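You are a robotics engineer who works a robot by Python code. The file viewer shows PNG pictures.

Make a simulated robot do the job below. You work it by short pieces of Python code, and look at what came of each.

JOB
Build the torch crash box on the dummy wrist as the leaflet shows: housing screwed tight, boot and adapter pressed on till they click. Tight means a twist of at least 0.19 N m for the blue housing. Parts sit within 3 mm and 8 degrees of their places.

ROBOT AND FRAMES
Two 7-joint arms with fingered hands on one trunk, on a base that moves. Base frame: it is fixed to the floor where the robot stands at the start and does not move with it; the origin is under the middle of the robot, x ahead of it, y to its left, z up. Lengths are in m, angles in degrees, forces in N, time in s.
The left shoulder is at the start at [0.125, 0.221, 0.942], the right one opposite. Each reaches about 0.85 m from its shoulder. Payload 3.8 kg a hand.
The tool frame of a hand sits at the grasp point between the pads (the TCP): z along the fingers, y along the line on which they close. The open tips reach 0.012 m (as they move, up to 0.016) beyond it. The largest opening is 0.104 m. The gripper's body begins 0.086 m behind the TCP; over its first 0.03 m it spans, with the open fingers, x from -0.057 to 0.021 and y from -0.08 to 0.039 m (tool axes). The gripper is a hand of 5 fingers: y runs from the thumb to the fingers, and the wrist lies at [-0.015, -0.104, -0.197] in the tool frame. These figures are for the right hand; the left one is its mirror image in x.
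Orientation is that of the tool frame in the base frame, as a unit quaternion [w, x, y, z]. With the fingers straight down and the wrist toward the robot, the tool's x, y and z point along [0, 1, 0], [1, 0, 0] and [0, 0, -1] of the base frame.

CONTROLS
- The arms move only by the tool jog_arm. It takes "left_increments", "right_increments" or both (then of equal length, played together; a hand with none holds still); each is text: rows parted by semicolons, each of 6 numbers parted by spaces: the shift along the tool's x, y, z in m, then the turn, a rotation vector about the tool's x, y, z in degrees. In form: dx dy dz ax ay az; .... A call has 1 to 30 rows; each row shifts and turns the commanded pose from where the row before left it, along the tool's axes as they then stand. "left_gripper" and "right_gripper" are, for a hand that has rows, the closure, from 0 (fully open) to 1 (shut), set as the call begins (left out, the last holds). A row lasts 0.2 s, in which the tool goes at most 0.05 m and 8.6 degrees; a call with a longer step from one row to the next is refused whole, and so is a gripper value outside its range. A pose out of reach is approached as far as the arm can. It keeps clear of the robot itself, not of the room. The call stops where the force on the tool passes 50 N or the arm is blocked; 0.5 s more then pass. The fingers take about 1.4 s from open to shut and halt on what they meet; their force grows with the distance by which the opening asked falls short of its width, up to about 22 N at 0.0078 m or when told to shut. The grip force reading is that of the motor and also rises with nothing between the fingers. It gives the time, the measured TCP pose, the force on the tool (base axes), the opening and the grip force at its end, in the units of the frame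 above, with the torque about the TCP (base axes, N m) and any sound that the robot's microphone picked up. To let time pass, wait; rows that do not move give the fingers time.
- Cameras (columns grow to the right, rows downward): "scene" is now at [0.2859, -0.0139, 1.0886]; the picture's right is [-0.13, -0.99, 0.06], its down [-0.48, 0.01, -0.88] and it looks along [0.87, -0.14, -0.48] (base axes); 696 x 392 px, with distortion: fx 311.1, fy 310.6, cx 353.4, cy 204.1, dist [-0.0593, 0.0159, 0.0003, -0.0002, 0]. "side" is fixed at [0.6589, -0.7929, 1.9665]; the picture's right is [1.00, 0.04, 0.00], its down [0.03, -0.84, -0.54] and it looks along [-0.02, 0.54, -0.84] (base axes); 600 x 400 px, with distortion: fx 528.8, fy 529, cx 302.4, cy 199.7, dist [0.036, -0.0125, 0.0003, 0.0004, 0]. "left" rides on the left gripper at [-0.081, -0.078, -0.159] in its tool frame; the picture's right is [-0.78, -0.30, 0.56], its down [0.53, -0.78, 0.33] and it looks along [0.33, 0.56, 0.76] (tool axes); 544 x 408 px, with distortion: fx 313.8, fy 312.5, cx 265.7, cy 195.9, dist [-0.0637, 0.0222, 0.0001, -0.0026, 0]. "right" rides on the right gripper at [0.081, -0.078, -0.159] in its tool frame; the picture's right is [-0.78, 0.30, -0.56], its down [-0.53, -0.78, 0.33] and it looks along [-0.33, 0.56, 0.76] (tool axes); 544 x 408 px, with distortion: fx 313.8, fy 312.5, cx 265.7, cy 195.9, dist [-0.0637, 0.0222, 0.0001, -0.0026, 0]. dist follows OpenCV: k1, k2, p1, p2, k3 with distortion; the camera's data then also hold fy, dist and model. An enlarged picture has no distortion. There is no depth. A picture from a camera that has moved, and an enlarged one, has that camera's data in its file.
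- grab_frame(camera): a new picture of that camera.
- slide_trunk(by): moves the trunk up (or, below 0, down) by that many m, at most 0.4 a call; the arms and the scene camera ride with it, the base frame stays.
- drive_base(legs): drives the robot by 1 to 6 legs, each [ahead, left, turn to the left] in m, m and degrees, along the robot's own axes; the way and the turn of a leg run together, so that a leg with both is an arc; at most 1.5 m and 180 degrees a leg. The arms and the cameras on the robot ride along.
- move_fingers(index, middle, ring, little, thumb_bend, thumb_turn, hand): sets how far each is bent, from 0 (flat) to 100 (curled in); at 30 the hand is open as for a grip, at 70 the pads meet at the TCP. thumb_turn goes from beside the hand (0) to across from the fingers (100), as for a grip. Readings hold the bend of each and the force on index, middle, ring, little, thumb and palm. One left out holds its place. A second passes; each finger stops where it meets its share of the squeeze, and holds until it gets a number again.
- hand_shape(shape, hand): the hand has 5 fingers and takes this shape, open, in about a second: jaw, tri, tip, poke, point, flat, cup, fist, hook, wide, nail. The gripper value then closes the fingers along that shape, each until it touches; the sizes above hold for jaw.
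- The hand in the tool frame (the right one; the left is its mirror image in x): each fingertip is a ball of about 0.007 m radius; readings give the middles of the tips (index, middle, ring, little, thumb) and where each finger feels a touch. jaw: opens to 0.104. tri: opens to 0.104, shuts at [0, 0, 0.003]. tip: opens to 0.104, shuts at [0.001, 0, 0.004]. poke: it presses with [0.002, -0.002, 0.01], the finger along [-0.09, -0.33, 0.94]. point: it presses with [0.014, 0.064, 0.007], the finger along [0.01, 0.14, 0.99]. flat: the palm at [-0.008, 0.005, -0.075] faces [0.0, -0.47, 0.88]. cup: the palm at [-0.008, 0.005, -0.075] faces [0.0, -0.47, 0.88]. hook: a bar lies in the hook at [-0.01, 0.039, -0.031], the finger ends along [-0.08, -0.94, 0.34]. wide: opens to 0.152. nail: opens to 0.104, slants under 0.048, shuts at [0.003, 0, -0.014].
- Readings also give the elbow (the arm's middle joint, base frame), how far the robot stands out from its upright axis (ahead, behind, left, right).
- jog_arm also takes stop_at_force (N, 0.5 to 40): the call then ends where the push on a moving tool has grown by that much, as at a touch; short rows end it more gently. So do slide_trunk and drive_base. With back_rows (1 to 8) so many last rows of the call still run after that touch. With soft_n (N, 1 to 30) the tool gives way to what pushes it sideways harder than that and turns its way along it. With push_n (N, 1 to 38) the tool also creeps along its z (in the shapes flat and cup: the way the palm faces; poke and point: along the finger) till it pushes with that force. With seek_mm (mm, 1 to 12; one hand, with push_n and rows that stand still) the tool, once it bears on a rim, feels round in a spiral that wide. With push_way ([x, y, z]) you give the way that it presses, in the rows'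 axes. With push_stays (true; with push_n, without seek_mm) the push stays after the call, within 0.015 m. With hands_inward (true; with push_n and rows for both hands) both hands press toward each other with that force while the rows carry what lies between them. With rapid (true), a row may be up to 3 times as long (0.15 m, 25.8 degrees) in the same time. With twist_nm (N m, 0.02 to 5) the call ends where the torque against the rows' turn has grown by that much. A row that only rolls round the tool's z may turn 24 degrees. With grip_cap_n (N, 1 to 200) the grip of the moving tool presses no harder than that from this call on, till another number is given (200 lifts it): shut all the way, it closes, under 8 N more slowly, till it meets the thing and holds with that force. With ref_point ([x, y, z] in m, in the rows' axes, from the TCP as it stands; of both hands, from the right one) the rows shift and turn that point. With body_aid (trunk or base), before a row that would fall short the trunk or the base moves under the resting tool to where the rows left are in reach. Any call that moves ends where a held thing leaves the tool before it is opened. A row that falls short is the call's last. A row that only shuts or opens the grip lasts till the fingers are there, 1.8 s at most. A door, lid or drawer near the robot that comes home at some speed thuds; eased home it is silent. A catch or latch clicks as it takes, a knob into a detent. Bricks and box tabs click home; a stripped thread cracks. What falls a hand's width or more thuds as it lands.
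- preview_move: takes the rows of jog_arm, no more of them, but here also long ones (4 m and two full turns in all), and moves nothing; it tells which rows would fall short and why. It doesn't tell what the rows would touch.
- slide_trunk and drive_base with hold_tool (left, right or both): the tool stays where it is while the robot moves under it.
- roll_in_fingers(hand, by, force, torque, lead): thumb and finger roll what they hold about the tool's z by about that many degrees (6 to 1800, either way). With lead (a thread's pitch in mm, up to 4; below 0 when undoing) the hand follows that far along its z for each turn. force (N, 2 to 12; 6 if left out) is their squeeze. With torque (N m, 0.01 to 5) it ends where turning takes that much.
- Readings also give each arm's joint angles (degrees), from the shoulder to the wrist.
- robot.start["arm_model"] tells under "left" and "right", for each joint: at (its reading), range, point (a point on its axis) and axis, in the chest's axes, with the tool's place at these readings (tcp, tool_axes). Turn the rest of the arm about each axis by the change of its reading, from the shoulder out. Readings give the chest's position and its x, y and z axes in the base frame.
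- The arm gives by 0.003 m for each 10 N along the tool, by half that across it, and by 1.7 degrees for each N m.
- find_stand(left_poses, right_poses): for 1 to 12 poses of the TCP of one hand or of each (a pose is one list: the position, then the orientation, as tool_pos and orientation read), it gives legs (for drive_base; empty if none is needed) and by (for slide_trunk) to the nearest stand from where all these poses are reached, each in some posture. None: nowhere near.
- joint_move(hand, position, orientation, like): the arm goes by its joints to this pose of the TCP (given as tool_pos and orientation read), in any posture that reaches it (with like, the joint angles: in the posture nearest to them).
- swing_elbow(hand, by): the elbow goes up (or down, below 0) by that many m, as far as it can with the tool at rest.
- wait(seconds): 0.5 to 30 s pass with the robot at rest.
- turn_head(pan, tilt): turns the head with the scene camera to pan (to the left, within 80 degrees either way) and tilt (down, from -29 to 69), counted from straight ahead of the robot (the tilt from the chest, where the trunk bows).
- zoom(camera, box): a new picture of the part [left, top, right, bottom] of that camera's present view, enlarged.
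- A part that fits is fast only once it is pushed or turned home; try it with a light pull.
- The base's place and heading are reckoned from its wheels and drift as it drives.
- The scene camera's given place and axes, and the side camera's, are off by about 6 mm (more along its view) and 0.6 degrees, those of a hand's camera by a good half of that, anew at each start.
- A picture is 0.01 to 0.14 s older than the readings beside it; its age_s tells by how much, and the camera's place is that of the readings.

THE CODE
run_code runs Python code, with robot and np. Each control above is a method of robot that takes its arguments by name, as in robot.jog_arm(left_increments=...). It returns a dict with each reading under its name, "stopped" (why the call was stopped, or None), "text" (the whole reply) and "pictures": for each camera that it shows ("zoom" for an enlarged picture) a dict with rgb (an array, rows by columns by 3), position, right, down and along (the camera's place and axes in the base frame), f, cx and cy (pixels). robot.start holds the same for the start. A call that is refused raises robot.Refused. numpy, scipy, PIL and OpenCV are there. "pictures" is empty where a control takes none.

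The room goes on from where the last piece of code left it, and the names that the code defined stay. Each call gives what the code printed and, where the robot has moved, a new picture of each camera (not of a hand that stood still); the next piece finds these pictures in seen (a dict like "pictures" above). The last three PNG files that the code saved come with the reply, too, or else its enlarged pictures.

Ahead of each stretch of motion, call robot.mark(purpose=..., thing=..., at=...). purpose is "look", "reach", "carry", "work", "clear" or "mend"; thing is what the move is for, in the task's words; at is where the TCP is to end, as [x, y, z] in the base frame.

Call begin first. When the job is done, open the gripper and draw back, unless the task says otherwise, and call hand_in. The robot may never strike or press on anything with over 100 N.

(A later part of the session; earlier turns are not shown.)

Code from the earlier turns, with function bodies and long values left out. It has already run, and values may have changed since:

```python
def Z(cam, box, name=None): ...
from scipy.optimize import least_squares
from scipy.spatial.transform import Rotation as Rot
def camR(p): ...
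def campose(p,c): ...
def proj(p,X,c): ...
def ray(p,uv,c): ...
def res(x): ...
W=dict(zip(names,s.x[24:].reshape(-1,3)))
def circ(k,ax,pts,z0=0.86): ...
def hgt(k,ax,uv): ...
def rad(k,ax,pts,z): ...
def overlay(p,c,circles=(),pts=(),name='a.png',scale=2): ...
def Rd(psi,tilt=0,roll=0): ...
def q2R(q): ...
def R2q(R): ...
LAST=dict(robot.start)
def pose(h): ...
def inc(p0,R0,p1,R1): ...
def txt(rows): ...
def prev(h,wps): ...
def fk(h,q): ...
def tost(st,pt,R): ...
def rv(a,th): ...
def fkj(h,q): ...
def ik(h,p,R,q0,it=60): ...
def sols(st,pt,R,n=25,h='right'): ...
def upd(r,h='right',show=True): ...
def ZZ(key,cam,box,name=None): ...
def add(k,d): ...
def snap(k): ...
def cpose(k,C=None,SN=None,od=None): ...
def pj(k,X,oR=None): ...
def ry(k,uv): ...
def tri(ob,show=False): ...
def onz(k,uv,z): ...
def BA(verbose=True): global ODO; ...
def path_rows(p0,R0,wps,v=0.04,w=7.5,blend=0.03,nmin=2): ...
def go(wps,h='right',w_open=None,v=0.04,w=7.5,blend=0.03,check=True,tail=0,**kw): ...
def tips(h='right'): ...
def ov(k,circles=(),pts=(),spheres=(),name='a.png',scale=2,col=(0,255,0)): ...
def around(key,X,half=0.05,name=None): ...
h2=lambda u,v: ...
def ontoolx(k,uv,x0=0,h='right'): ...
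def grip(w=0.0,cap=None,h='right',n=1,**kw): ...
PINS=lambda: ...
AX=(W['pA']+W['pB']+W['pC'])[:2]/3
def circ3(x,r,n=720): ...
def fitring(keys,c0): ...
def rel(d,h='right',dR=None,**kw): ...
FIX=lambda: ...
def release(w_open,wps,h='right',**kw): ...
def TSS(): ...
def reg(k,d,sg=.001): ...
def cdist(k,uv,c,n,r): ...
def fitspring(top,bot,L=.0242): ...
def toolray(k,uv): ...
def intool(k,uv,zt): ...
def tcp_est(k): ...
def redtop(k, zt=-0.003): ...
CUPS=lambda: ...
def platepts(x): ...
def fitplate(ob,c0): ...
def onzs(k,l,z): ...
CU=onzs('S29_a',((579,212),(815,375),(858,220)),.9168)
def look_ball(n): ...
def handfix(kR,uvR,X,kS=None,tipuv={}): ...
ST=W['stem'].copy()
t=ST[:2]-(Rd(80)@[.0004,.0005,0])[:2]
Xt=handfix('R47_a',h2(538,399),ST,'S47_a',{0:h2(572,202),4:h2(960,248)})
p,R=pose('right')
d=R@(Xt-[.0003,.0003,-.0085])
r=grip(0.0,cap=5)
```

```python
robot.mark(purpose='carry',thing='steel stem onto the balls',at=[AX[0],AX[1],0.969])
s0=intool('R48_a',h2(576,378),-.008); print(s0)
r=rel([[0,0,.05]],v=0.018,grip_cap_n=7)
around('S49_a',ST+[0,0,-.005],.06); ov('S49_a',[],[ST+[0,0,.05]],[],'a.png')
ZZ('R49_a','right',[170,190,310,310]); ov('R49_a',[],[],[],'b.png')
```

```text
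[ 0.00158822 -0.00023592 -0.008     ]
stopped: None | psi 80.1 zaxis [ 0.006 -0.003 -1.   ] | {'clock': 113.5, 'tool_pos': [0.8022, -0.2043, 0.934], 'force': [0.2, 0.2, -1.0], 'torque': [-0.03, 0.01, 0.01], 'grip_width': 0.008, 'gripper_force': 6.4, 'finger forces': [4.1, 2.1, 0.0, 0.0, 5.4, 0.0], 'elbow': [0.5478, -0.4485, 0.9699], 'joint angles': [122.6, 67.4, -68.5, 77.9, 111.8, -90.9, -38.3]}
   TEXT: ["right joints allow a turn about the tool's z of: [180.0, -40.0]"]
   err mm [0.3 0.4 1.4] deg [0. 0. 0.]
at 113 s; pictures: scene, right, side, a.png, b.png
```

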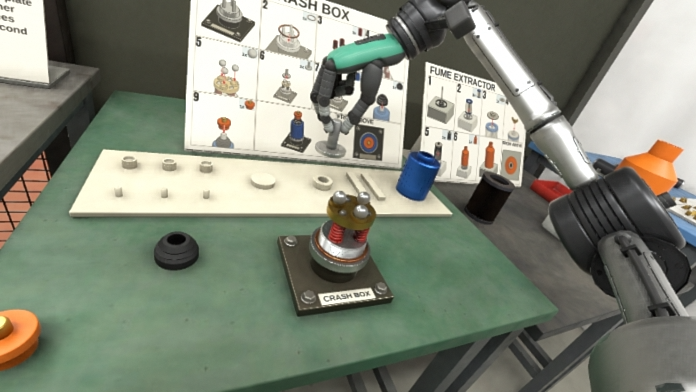

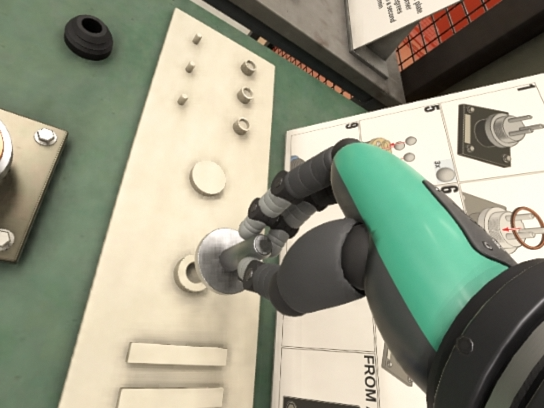

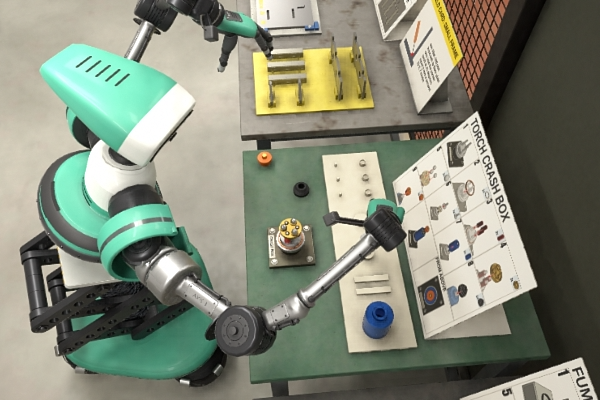

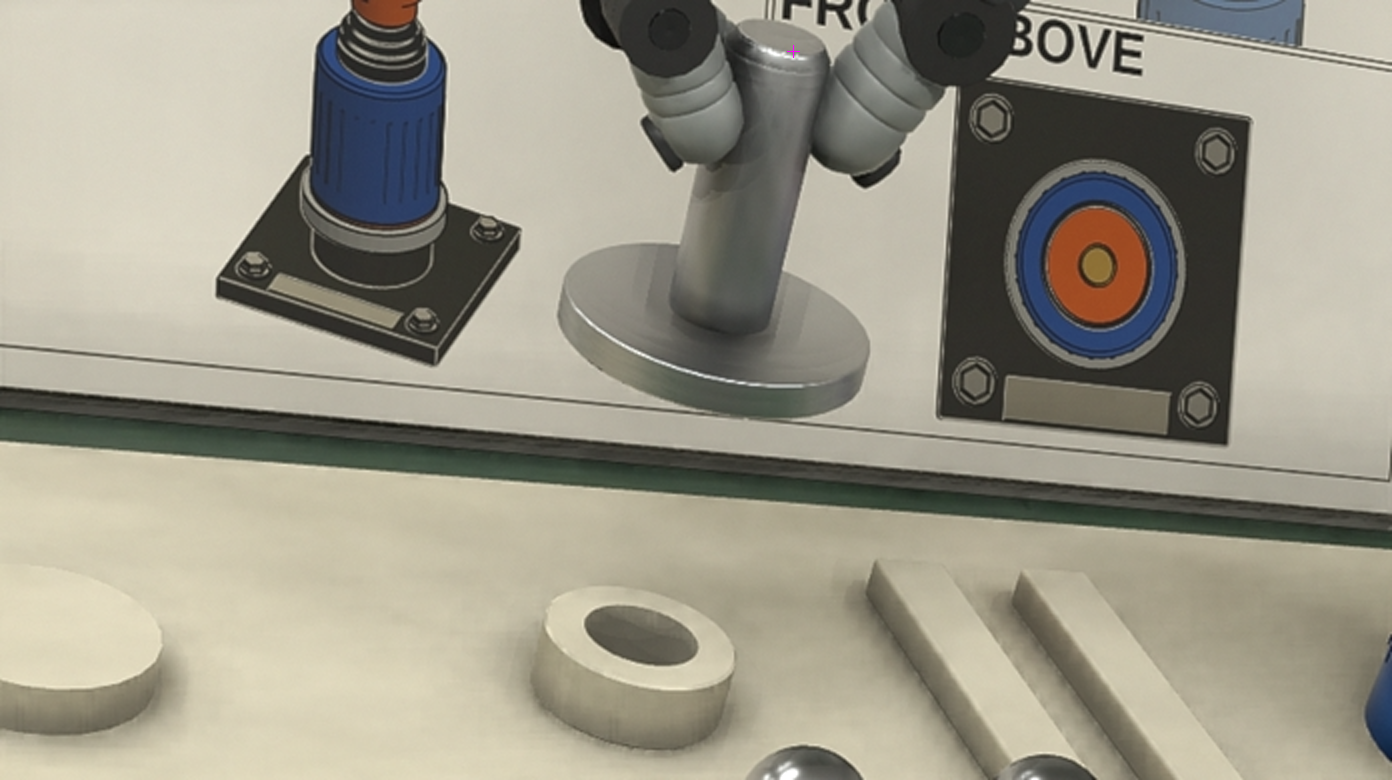

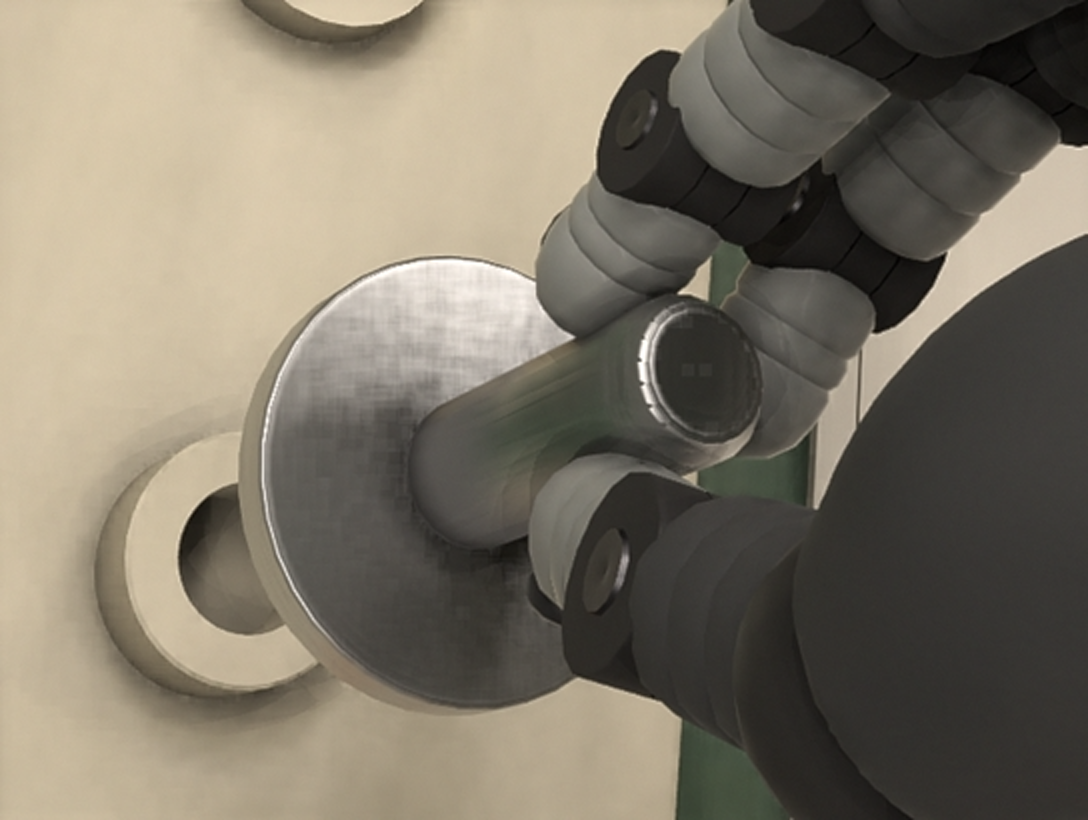

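```python
STT=intool('R49_a',h2(704,371),-.008); print(STT)
p,R=pose('right'); t=AX-(Rd(76)@STT)[:2]
r=go([(p+[-.01,0,0.04],R),(np.array([.70,-.193,1.003]),Rd(78)),(np.r_[t,1.003],Rd(76)),(np.r_[t,0.9815],Rd(76))],v=0.028,blend=.02)
def look_stem(n):
    p,R=pose('right'); c=p+R@STT; d=p+R@(STT+[0,0,.0447])
    around(f'S{n}_a',[*AX,.948],.05); ov(f'S{n}_a',[(*c,.0068),(*d,.0236)],PINS(),[],'a.png')
    around(f'R{n}_a',[*AX,.935],.06); ov(f'R{n}_a',[(*c,.0068),(*d,.0236)],[W[k] for k in('NL','NR','FL','FR')],[],'b.png')
look_stem(50)
```

```text
[ 0.00232424  0.00025868 -0.008     ]
stopped: None | psi 76.1 zaxis [-0.002  0.    -1.   ] | {'clock': 116.0, 'tool_pos': [0.6169, -0.1888, 0.9834], 'force': [-0.3, 0.2, -1.6], 'torque': [0.02, 0.02, -0.03], 'grip_width': 0.0075, 'gripper_force': 6.4, 'finger forces': [4.9, 2.3, 0.0, 0.0, 5.2, 0.1], 'elbow': [0.4827, -0.5131, 0.9738], 'joint angles': [126.4, 84.4, -58.6, 116.9, 120.7, -90.8, -7.6]}
   TEXT: ["right joints allow a turn about the tool's z of: [90.0, -70.0]"]
   err mm [-2.5 -1.5  1.9] deg [0.01 0.11 0.11]
at 116 s; pictures: scene, right, side, a.png, b.png
```

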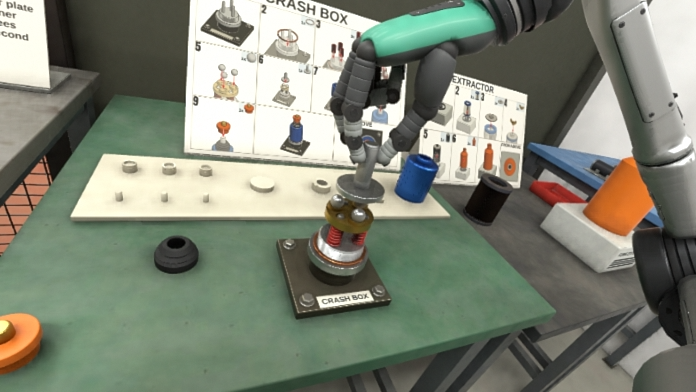

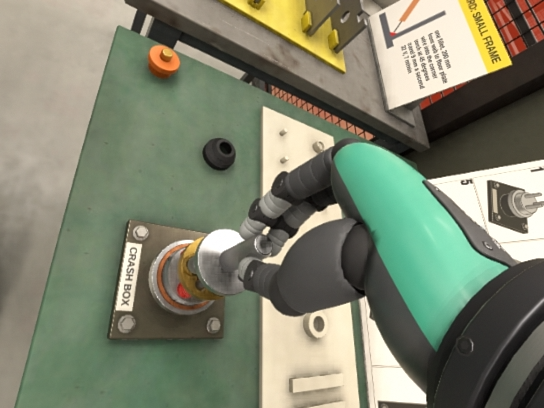

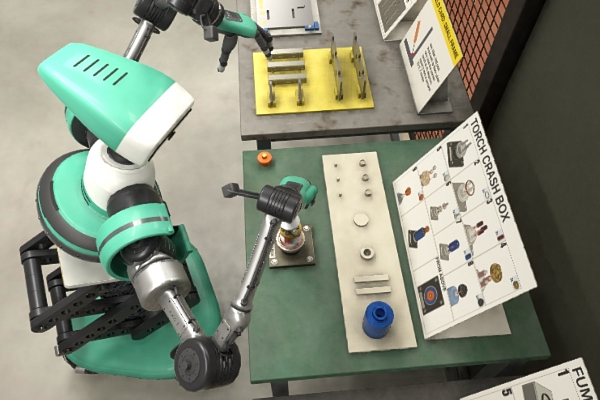

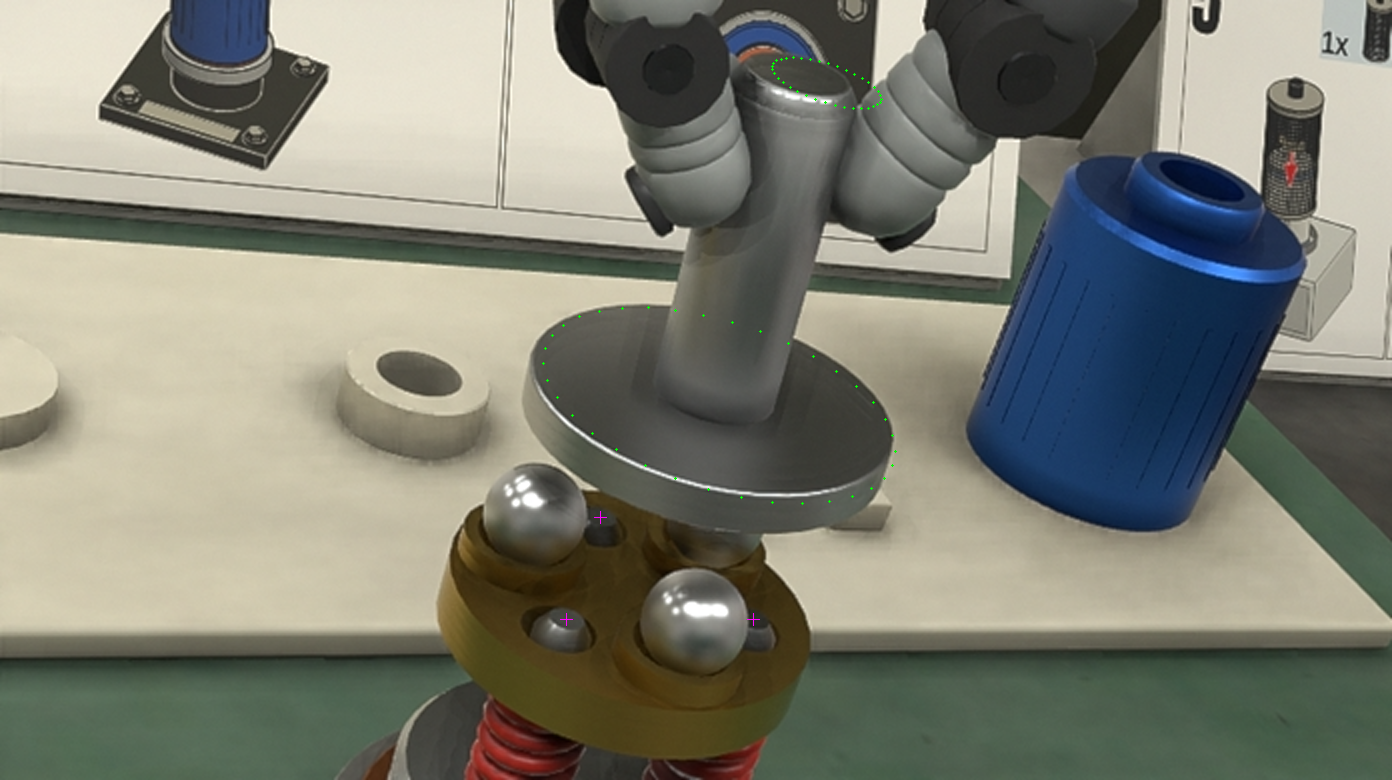

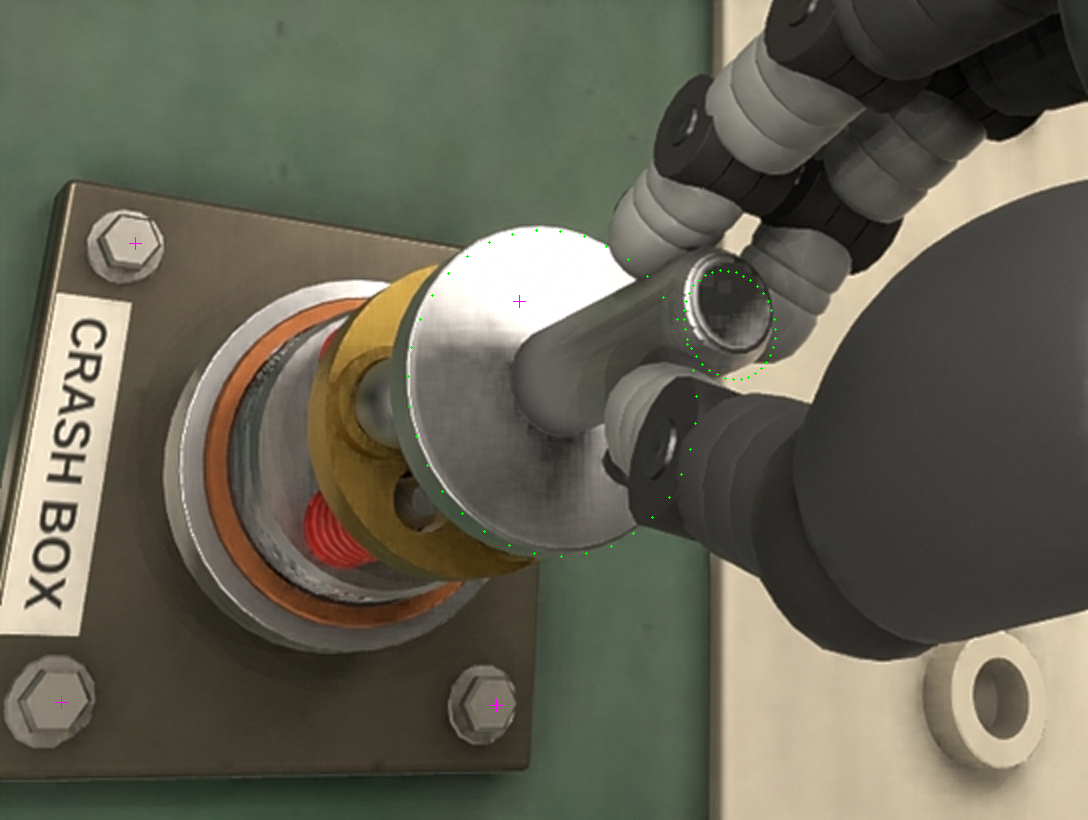

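```python
reg('S50_a',{'pA':h2(566,619),'pC':h2(600,517)},.0004)
reg('R50_a',{'NL':h2(131,242),'NR':h2(56,700),'FR':h2(490,705)})
def fitaxis(ptobs,circs,c0):
    # body with origin c and axis n (up); ptobs: [(key,uv,height)], circs: [(key,uv,height,radius)]
    def ax(x): n=np.array([x[3],x[4],1.]); return n/np.linalg.norm(n)
    def f(x):
        n=ax(x); r=[]
        for k,uv,hh in ptobs: r+=list(pj(k,x[:3]+hh*n)-uv)
        for k,uv,hh,rr in circs:
            q=pj(k,circ3(np.r_[x[:3]+hh*n,-x[4],x[3]],rr,2000)); i=np.argmin(np.linalg.norm(q-uv,axis=1)); tg=q[(i+1)%2000]-q[i-1]; tg/=np.linalg.norm(tg); e=np.array(uv)-q[i]; r.append(e[0]*tg[1]-e[1]*tg[0])
        return np.array(r)
    s=least_squares(f,np.r_[c0,0,0],x_scale=[.001]*3+[.02]*2); print('c',np.round(s.x[:3],4),'lean',np.round(np.degrees(s.x[3:]),1),'res',np.round(s.fun,1)); return s.x[:3],ax(s.x)
cs=[('S50_a',h2(*uv),0,.0236) for uv in((533,358),(600,446),(700,484),(790,495),(892,440),(640,306))]+[('R50_a',h2(*uv),0,.0236) for uv in((408,380),(540,226),(440,482),(560,549),(445,275))]
c,n=fitaxis([('S50_a',h2(799,76),.0447),('R50_a',h2(731,299),.0447)],cs,[*AX,.946])
reg('S47_b',{'pA':h2(584,429)},.0004)
BL=[onz('S47_b',h2(*uv),.9201) for uv in((528,244),(810,434),(849,251))]; BC=np.mean(BL,0); print('balls',np.round(BL,4),BC[:2]-AX)
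print('spigot tip offset',(BC[:2]-(c-.011*n)[:2])*1000)
```

```text
reg S50_a [ 0. -0. -0.] [ 0.   0.1  0.  -0.1]
reg R50_a [ 1.1  0.  -0.4] [-0.2  0.1 -0.3  0.4  0.7 -0.6]
c [ 0.6153 -0.1872  0.9469] lean [0.4 3.2] res [ 0.1 -1.1  0.   0.6 -0.9  0.1  1.   0.4 -0.4  0.2 -0.3 -1.1 -1.4  0.
  1.5]
reg S47_b [-0.  0. -0.] [-0.  0.]
balls [[ 0.6247 -0.1717  0.9201]
 [ 0.6024 -0.1888  0.9201]
 [ 0.6282 -0.1994  0.9201]] [ 0.0012252  -0.00018067]
spigot tip offset [3.19241715 1.23933377]
at 116 s; pictures: none, as the robot has not moved
```

```python
p,R=pose('right'); dR=Rot.from_rotvec(np.radians([3.0,-0.3,0])).as_matrix(); R1=dR@R
cn=p+dR@(c-p); d=np.r_[AX+[.0006,-.0001]-cn[:2],0]; print(d)
r=go([(p+d+[0,0,-.003],R1),(p+d+[0,0,-.0162],R1)],v=0.004,w=2,blend=.0015,stop_at_force=2.5)
around('S51_a',[*AX,.94],.05); ov('S51_a',[(*AX,.9321,.0236),(*AX,.9768,.0068)],PINS(),[],'a.png')
around('R51_a',[*AX,.93],.06); ov('R51_a',[(*AX,.9321,.0236),(*AX,.9768,.0068)],[W[k] for k in('NL','NR','FL','FR')],[],'b.png')
```

```text
[ 0.00229365 -0.00120687  0.        ]
stopped: stopped in row 7 (right hand): the force on the tool changed by as much as was asked; the commanded pose now lies on the row's line, as far along as the tool got | psi 76.1 zaxis [-0.002  0.053 -0.999] | {'clock': 118.0, 'tool_pos': [0.6213, -0.1867, 0.9686], 'force': [0.1, -0.5, -0.8], 'torque': [-0.05, 0.0, -0.04], 'grip_width': 0.0076, 'gripper_force': 7.3, 'finger forces': [6.0, 2.8, 0.0, 0.0, 6.1, 0.0], 'elbow': [0.4647, -0.5236, 0.9673], 'joint angles': [123.8, 88.5, -59.5, 118.8, 121.9, -85.6, -10.7]}
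   TEXT: ["right joints allow a turn about the tool's z of: [80.0, -80.0]", "stopped in row 7 (right hand): the force on the tool changed by as much as was asked; the commanded pose now lies on the row's line, as far along as the tool got"]
   err mm [2.1 3.3 1.4] deg [ 0.    0.28 -0.01]
at 118 s; pictures: scene, right, side, a.png, b.png
```

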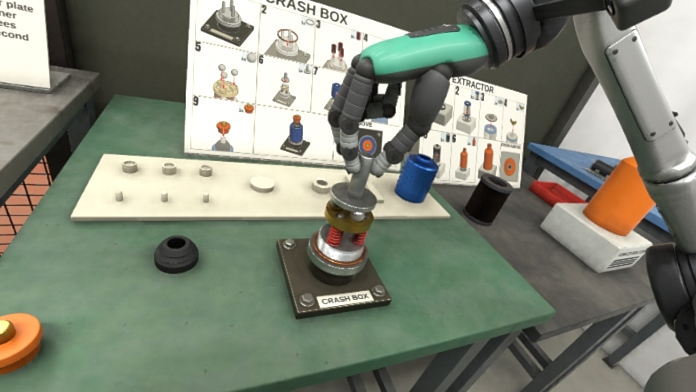

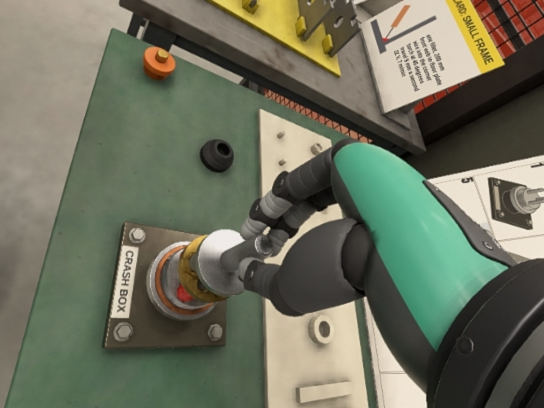

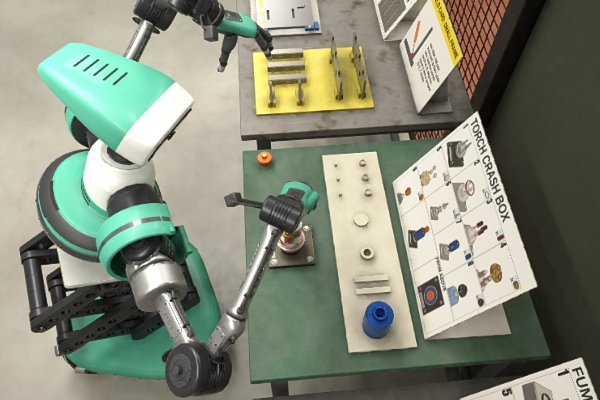

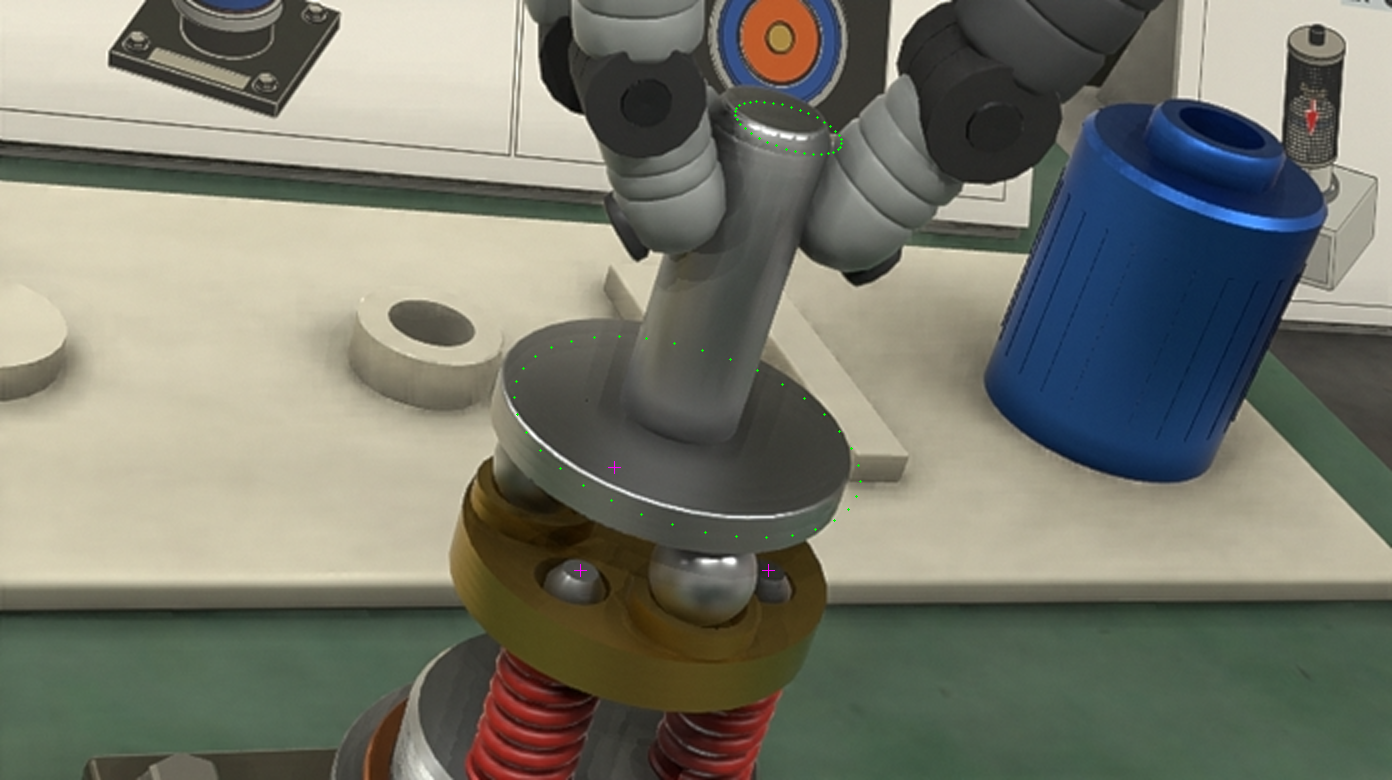

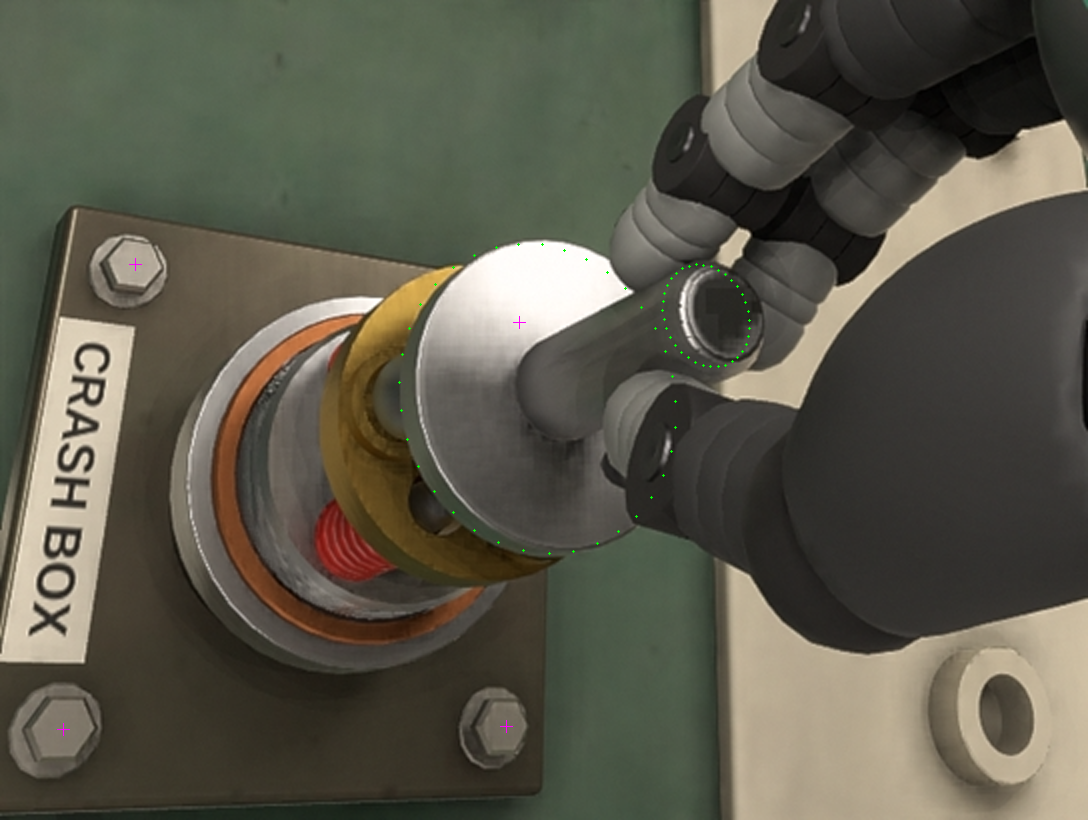

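```python
reg('S51_a',{'pA':h2(580,570)},.0004)
reg('R51_a',{'NL':h2(133,263),'NR':h2(62,728),'FR':h2(502,726)})
cs=[('S51_a',h2(*uv),0,.0236) for uv in((503,372),(560,456),(660,505),(760,517),(852,462),(610,320))]+[('R51_a',h2(*uv),0,.0236) for uv in((416,385),(540,239),(445,482),(560,549),(452,283))]
c,n=fitaxis([('S51_a',h2(777,108),.0447),('R51_a',h2(722,312),.0447)],cs,[*AX,.933])
print((c[:2]-AX)*1000)
```

```text
reg S51_a [-0.  0. -0.] [-0.  0.]
reg R51_a [ 0.6  0.  -0.4] [ 0.1  0.4 -0.7 -0.1  0.8 -0.3]
c [ 0.6198 -0.1856  0.9331] lean [0.  0.1] res [ 0.5  0.8  0.9 -0.5 -1.3  0.1 -0.4  0.5 -0.9  0.   0.1 -1.  -1.1 -0.4
  0.9]
[2.60463309 0.83376932]
at 118 s; pictures: none, as the robot has not moved
```

```python
r=rel([[-.0021,-.0008,-.0002],[-.0021,-.0008,-.0018]],v=0.002,blend=.0005,stop_at_force=3)
around('S52_a',[*AX,.94],.05); ov('S52_a',[(*AX,.9321,.0236),(*AX,.9768,.0068)],PINS(),[],'a.png')
around('R52_a',[*AX,.93],.06); ov('R52_a',[(*AX,.9321,.0236),(*AX,.9768,.0068)],[W[k] for k in('NL','NR','FL','FR')],[],'b.png')
```

```text
stopped: stopped in row 4 (right hand): the force on the tool changed by as much as was asked; the commanded pose now lies on the row's line, as far along as the tool got | psi 76.1 zaxis [ 0.     0.052 -0.999] | {'clock': 119.7, 'tool_pos': [0.619, -0.1882, 0.9687], 'force': [0.3, -0.1, -0.9], 'torque': [-0.03, -0.03, 0.01], 'grip_width': 0.0076, 'gripper_force': 7.1, 'finger forces': [6.1, 2.8, 0.0, 0.1, 6.2, 0.0], 'elbow': [0.4645, -0.5265, 0.9657], 'joint angles': [123.7, 88.7, -59.3, 119.1, 122.0, -85.6, -10.7]}
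   TEXT: ["right joints allow a turn about the tool's z of: [80.0, -80.0]", "stopped in row 4 (right hand): the force on the tool changed by as much as was asked; the commanded pose now lies on the row's line, as far along as the tool got"]
   err mm [-0.2 -0.7  1.9] deg [-0.01 -0.11 -0.  ]
at 120 s; pictures: scene, side, a.png, b.png
```

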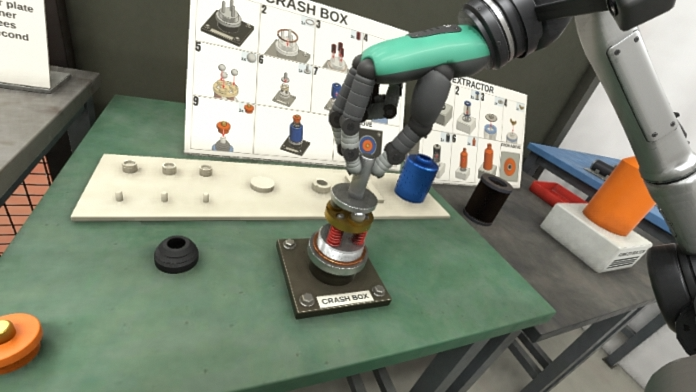

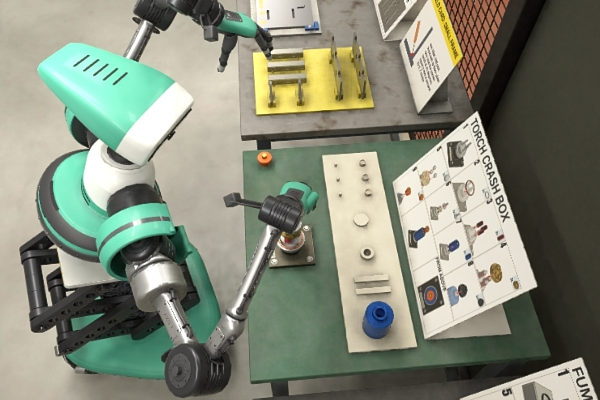

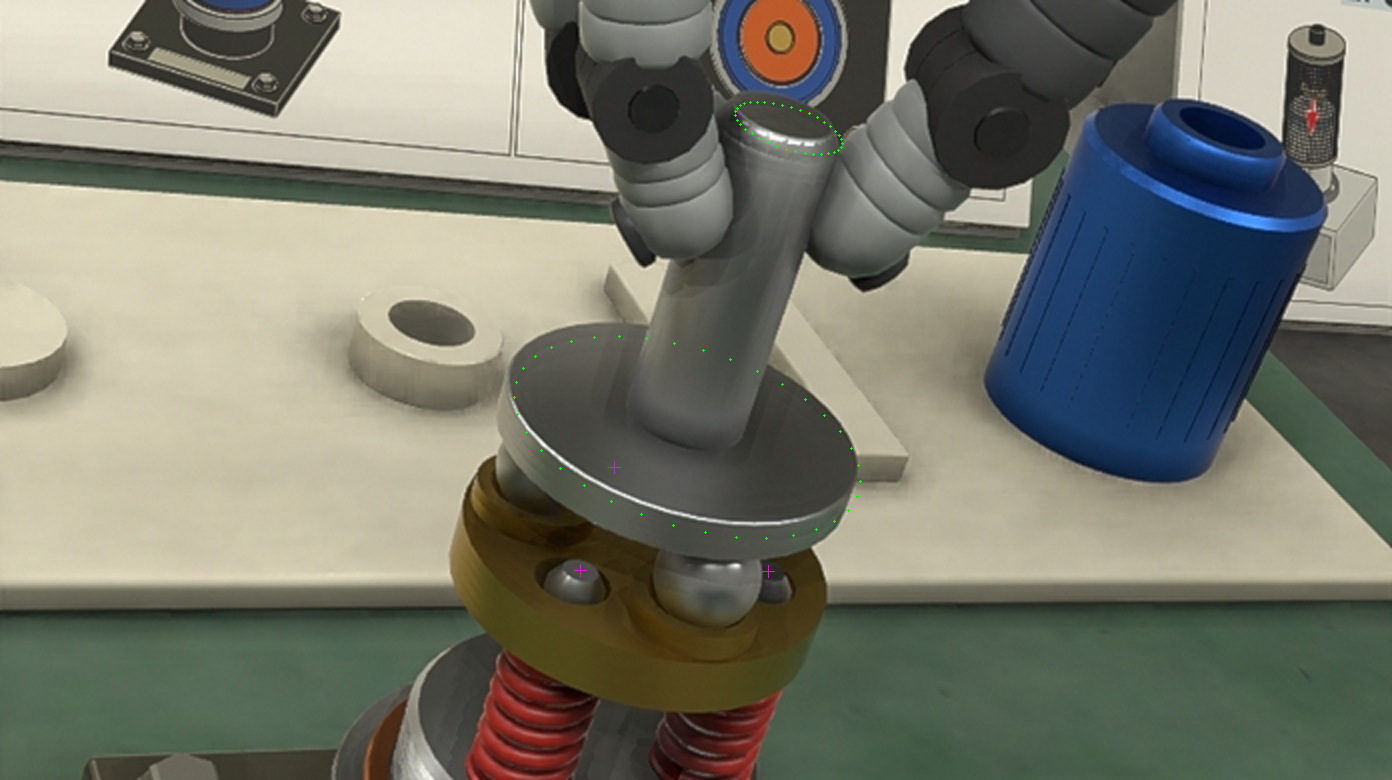

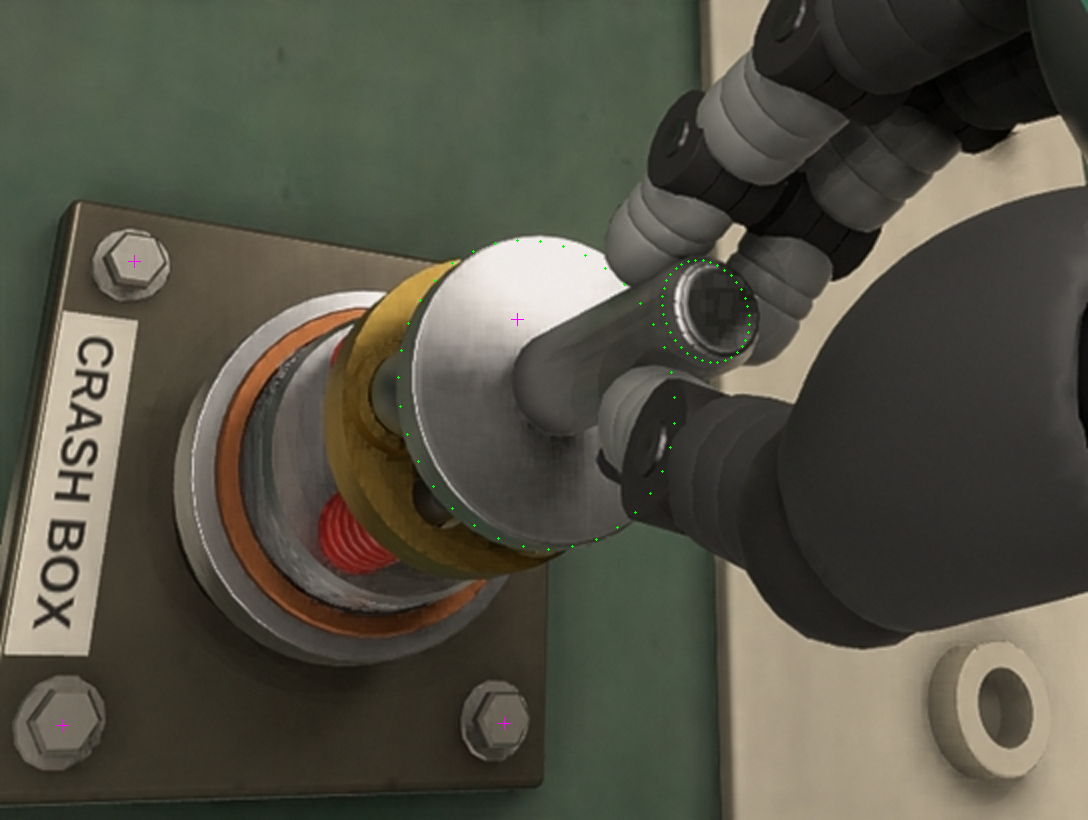

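```python
p,R=pose('right')
robot.mark(purpose='clear',thing='steel stem',at=[p[0],p[1],1.003])
r=release(0.034,[(np.r_[p[:2],1.004],Rd(76))],v=0.022)
around('S53_a',[*AX,.94],.05); ov('S53_a',[(*AX,.933,.0236),(*AX,.9777,.0068)],PINS(),[],'a.png')
around('R53_a',[*AX,.93],.065); ov('R53_a',[(*AX,.933,.0236),(*AX,.9777,.0068)],[W[k] for k in('NL','NR','FL','FR')],[],'b.png')
HO=W['house'].copy()
around('S53_b',HO-[0,0,.04],.06); ov('S53_b',[(*HO,.0105),(*HO,.015),(*HO[:2],.8975,.0298),(*HO[:2],.8285,.0298)],[HO],[],'c.png')
```

```text
stopped: None | psi 75.9 zaxis [-0.003  0.008 -1.   ] | {'clock': 122.1, 'tool_pos': [0.6211, -0.1899, 1.0038], 'force': [-0.4, 0.3, -1.0], 'torque': [-0.01, -0.02, 0.0], 'grip_width': 0.0354, 'gripper_force': 0.1, 'finger forces': [0.0, 0.0, 0.0, 0.0, 0.1, 0.0], 'elbow': [0.493, -0.5038, 0.9727], 'joint angles': [126.8, 81.6, -55.9, 113.4, 120.7, -94.0, -6.6]}
   TEXT: ["right joints allow a turn about the tool's z of: [80.0, -60.0]"]
at 122 s; pictures: scene, right, side, a.png, b.png, c.png
```

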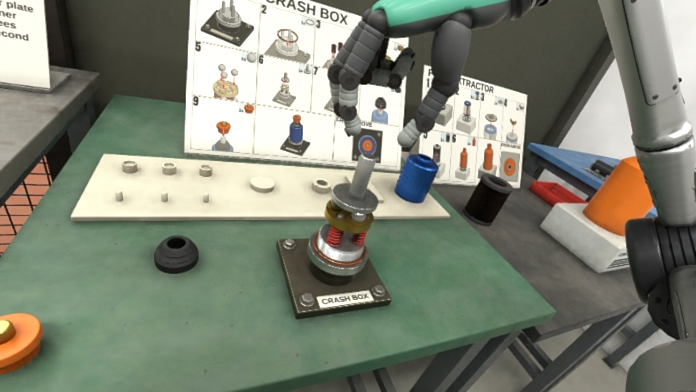

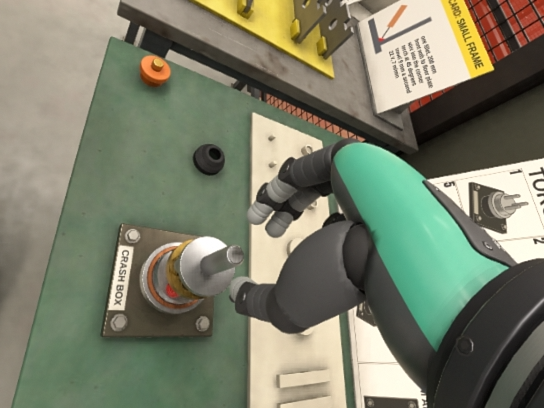

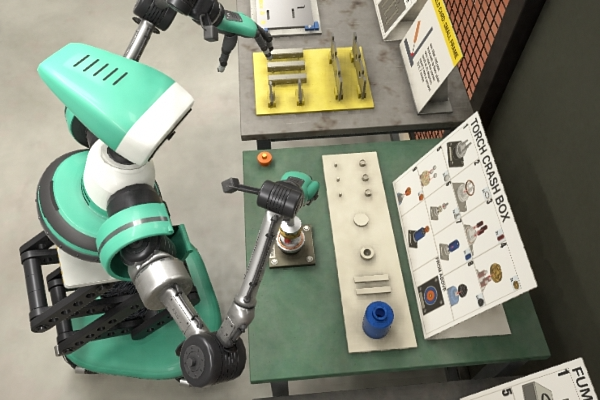

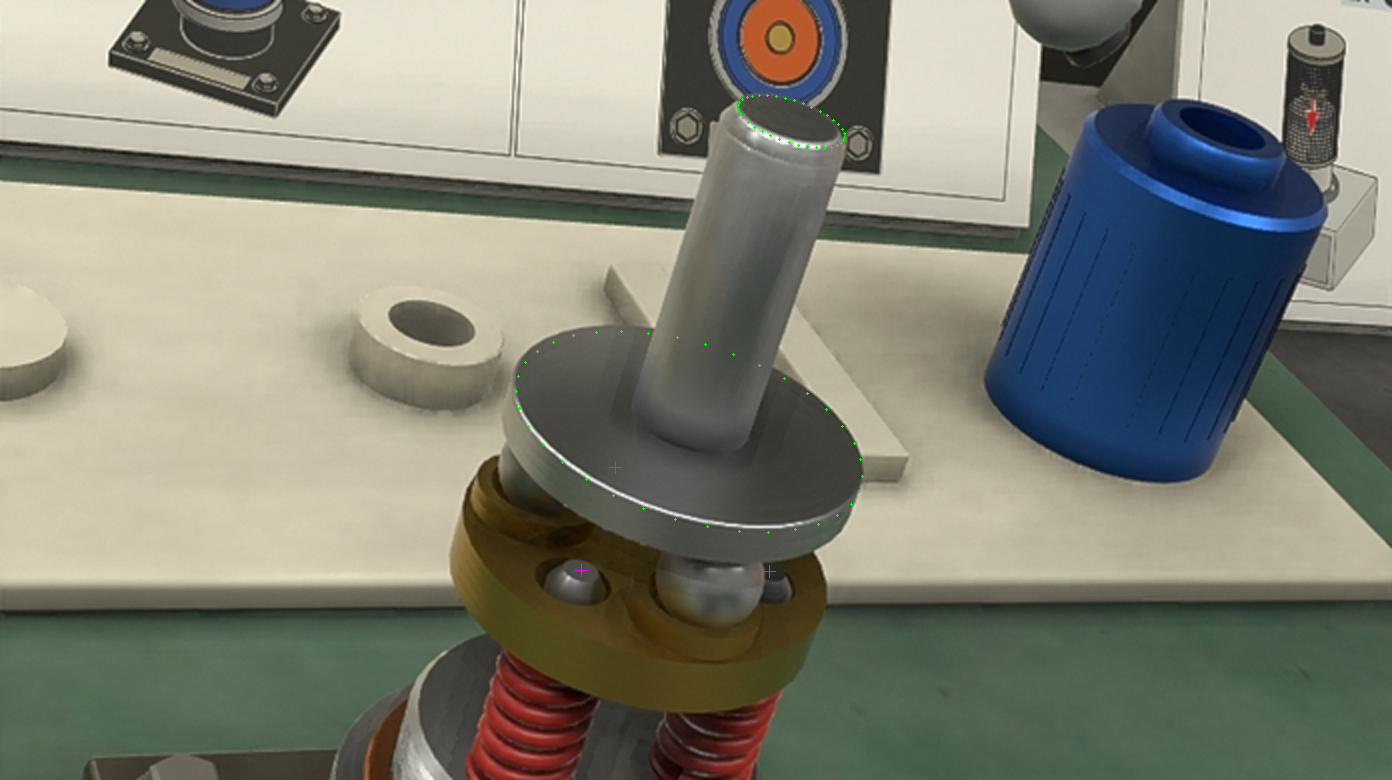

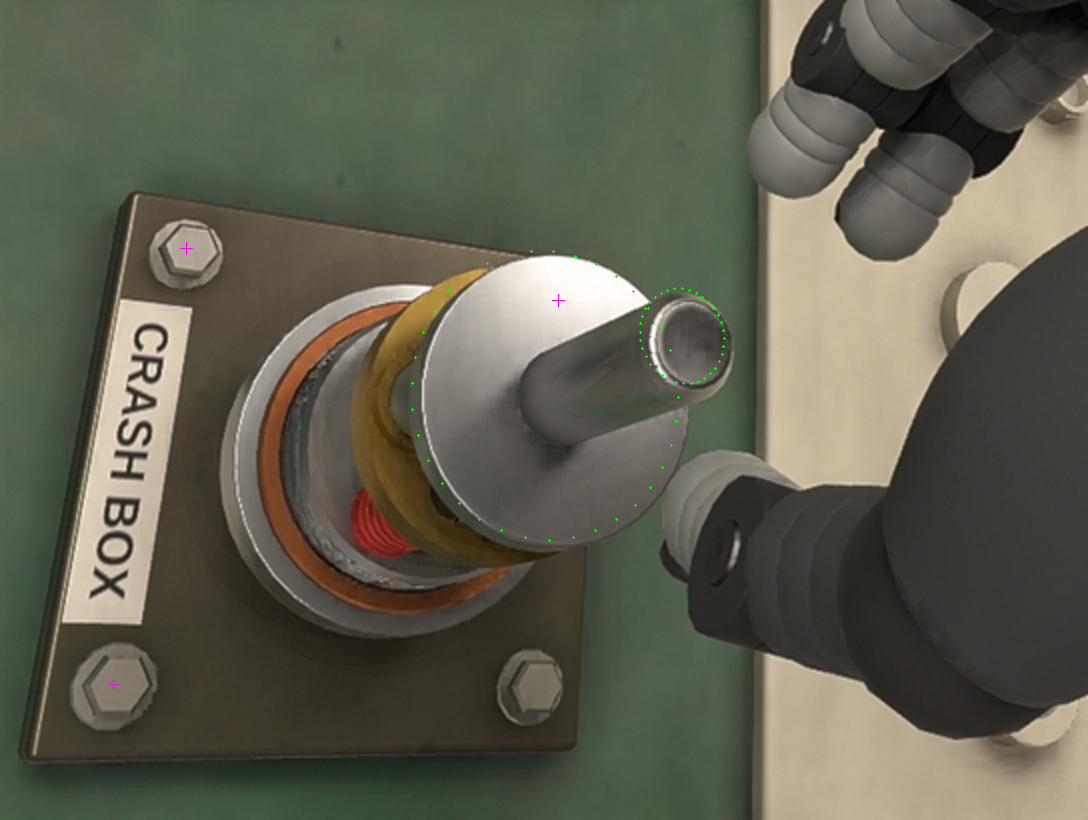

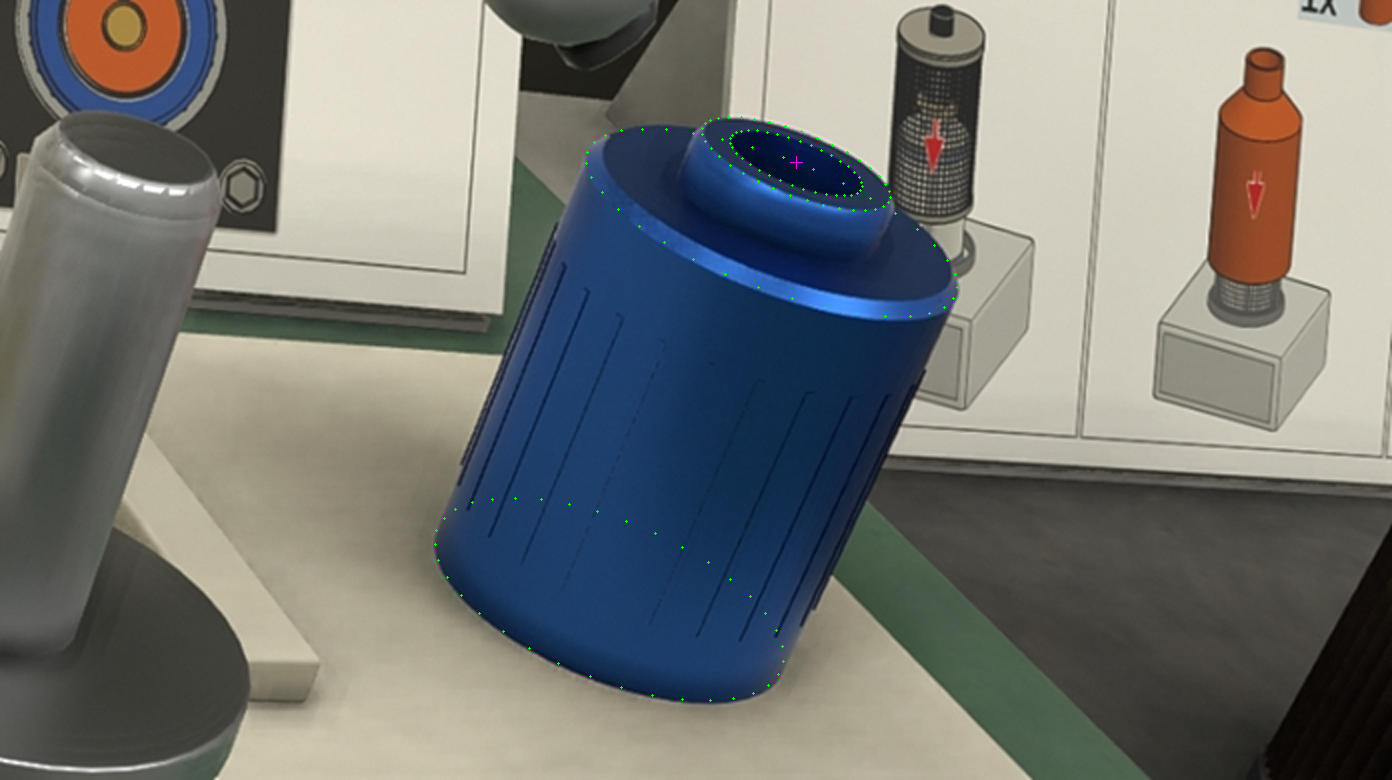

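```python
reg('S53_a',{'pA':h2(581,570)},.0004)
reg('R53_a',{'NL':h2(190,249),'NR':h2(119,684),'FR':h2(539,684)})
cs=[('S53_a',h2(*uv),0,.0236) for uv in((514,382),(570,465),(670,513),(770,525),(863,470),(615,326))]+[('R53_a',h2(*uv),0,.0236) for uv in((423,395),(555,255),(450,487),(565,546),(688,420))]
c,n=fitaxis([('S53_a',h2(790,118),.0447),('R53_a',h2(693,341),.0447)],cs,[*AX,.933]); print('stem',(c[:2]-AX)*1000); STEMC=c.copy()
cs=[('S47_b',h2(*uv),-.008,.0252) for uv in((354,410),(450,545),(600,640),(800,678),(940,640))]+[('S47_b',h2(*uv),0,.0252) for uv in((780,590),(1015,462),(640,203),(385,295))]+[('R53_a',h2(*uv),-.008,.0252) for uv in((351,425),(385,510),(500,566))]
c,n=fitaxis([],cs,[*AX,.913]); print('plate',(c[:2]-AX)*1000)
p,R=pose('right')
robot.mark(purpose='reach',thing='blue housing',at=[HO[0],HO[1],0.889])
r=go([(np.r_[HO[:2]+[-.06,.06],0.995],Rd(72)),(np.r_[HO[:2],0.965],Rd(70)),(np.r_[HO[:2],0.925],Rd(70))],v=0.035,blend=.03,w_open=0.078)
around('S54_a',HO-[0,0,.015],.06); ov('S54_a',[(*HO,.0105),(*HO[:2],.8975,.0298)],[HO],TSS(),'a.png')
around('R54_a',HO,.06); ov('R54_a',[(*HO,.0105),(*HO[:2],.8975,.0298)],[HO],TSS(),'b.png')
```

```text
reg S53_a [-0.  0. -0.] [-0.  0.]
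reg R53_a [-0.8 -0.2 -0.4] [ 0.3 -0.2 -0.2 -0.2 -0.2  0.4]
c [ 0.6185 -0.1869  0.9328] lean [-0.3  0.2] res [ 0.3  0.1  0.4 -0.5 -1.5 -0.4 -0.   1.1 -0.4 -0.3 -0.4 -0.5 -1.3 -0.9
 -0.2]
stem [ 1.32382557 -0.41237032]
c [ 0.6171 -0.186   0.9137] lean [-0.5 -1.8] res [-3.3  2.5 -0.5 -0.7 -2.3  0.1 -1.8 -0.2 -1.9 -0.   1.4 -2.4]
plate [-0.11006862  0.45513065]
stopped: None | psi 69.9 zaxis [ 0.001 -0.004 -1.   ] | {'clock': 124.7, 'tool_pos': [0.8119, -0.3793, 0.9288], 'force': [0.0, 0.0, 0.4], 'torque': [0.02, -0.01, -0.03], 'grip_width': 0.0775, 'gripper_force': 0.1, 'finger forces': [0.0, 0.0, 0.0, 0.1, 0.0, 0.0], 'elbow': [0.5034, -0.4968, 0.9655], 'joint angles': [113.8, 79.4, -56.6, 67.1, 107.5, -99.1, -49.8]}
   TEXT: ["right joints allow a turn about the tool's z of: [120.0, -30.0]"]
   err mm [-3.5  0.   3.8] deg [-0.25 -0.07 -0.15]
at 125 s; pictures: scene, right, side, a.png, b.png
```

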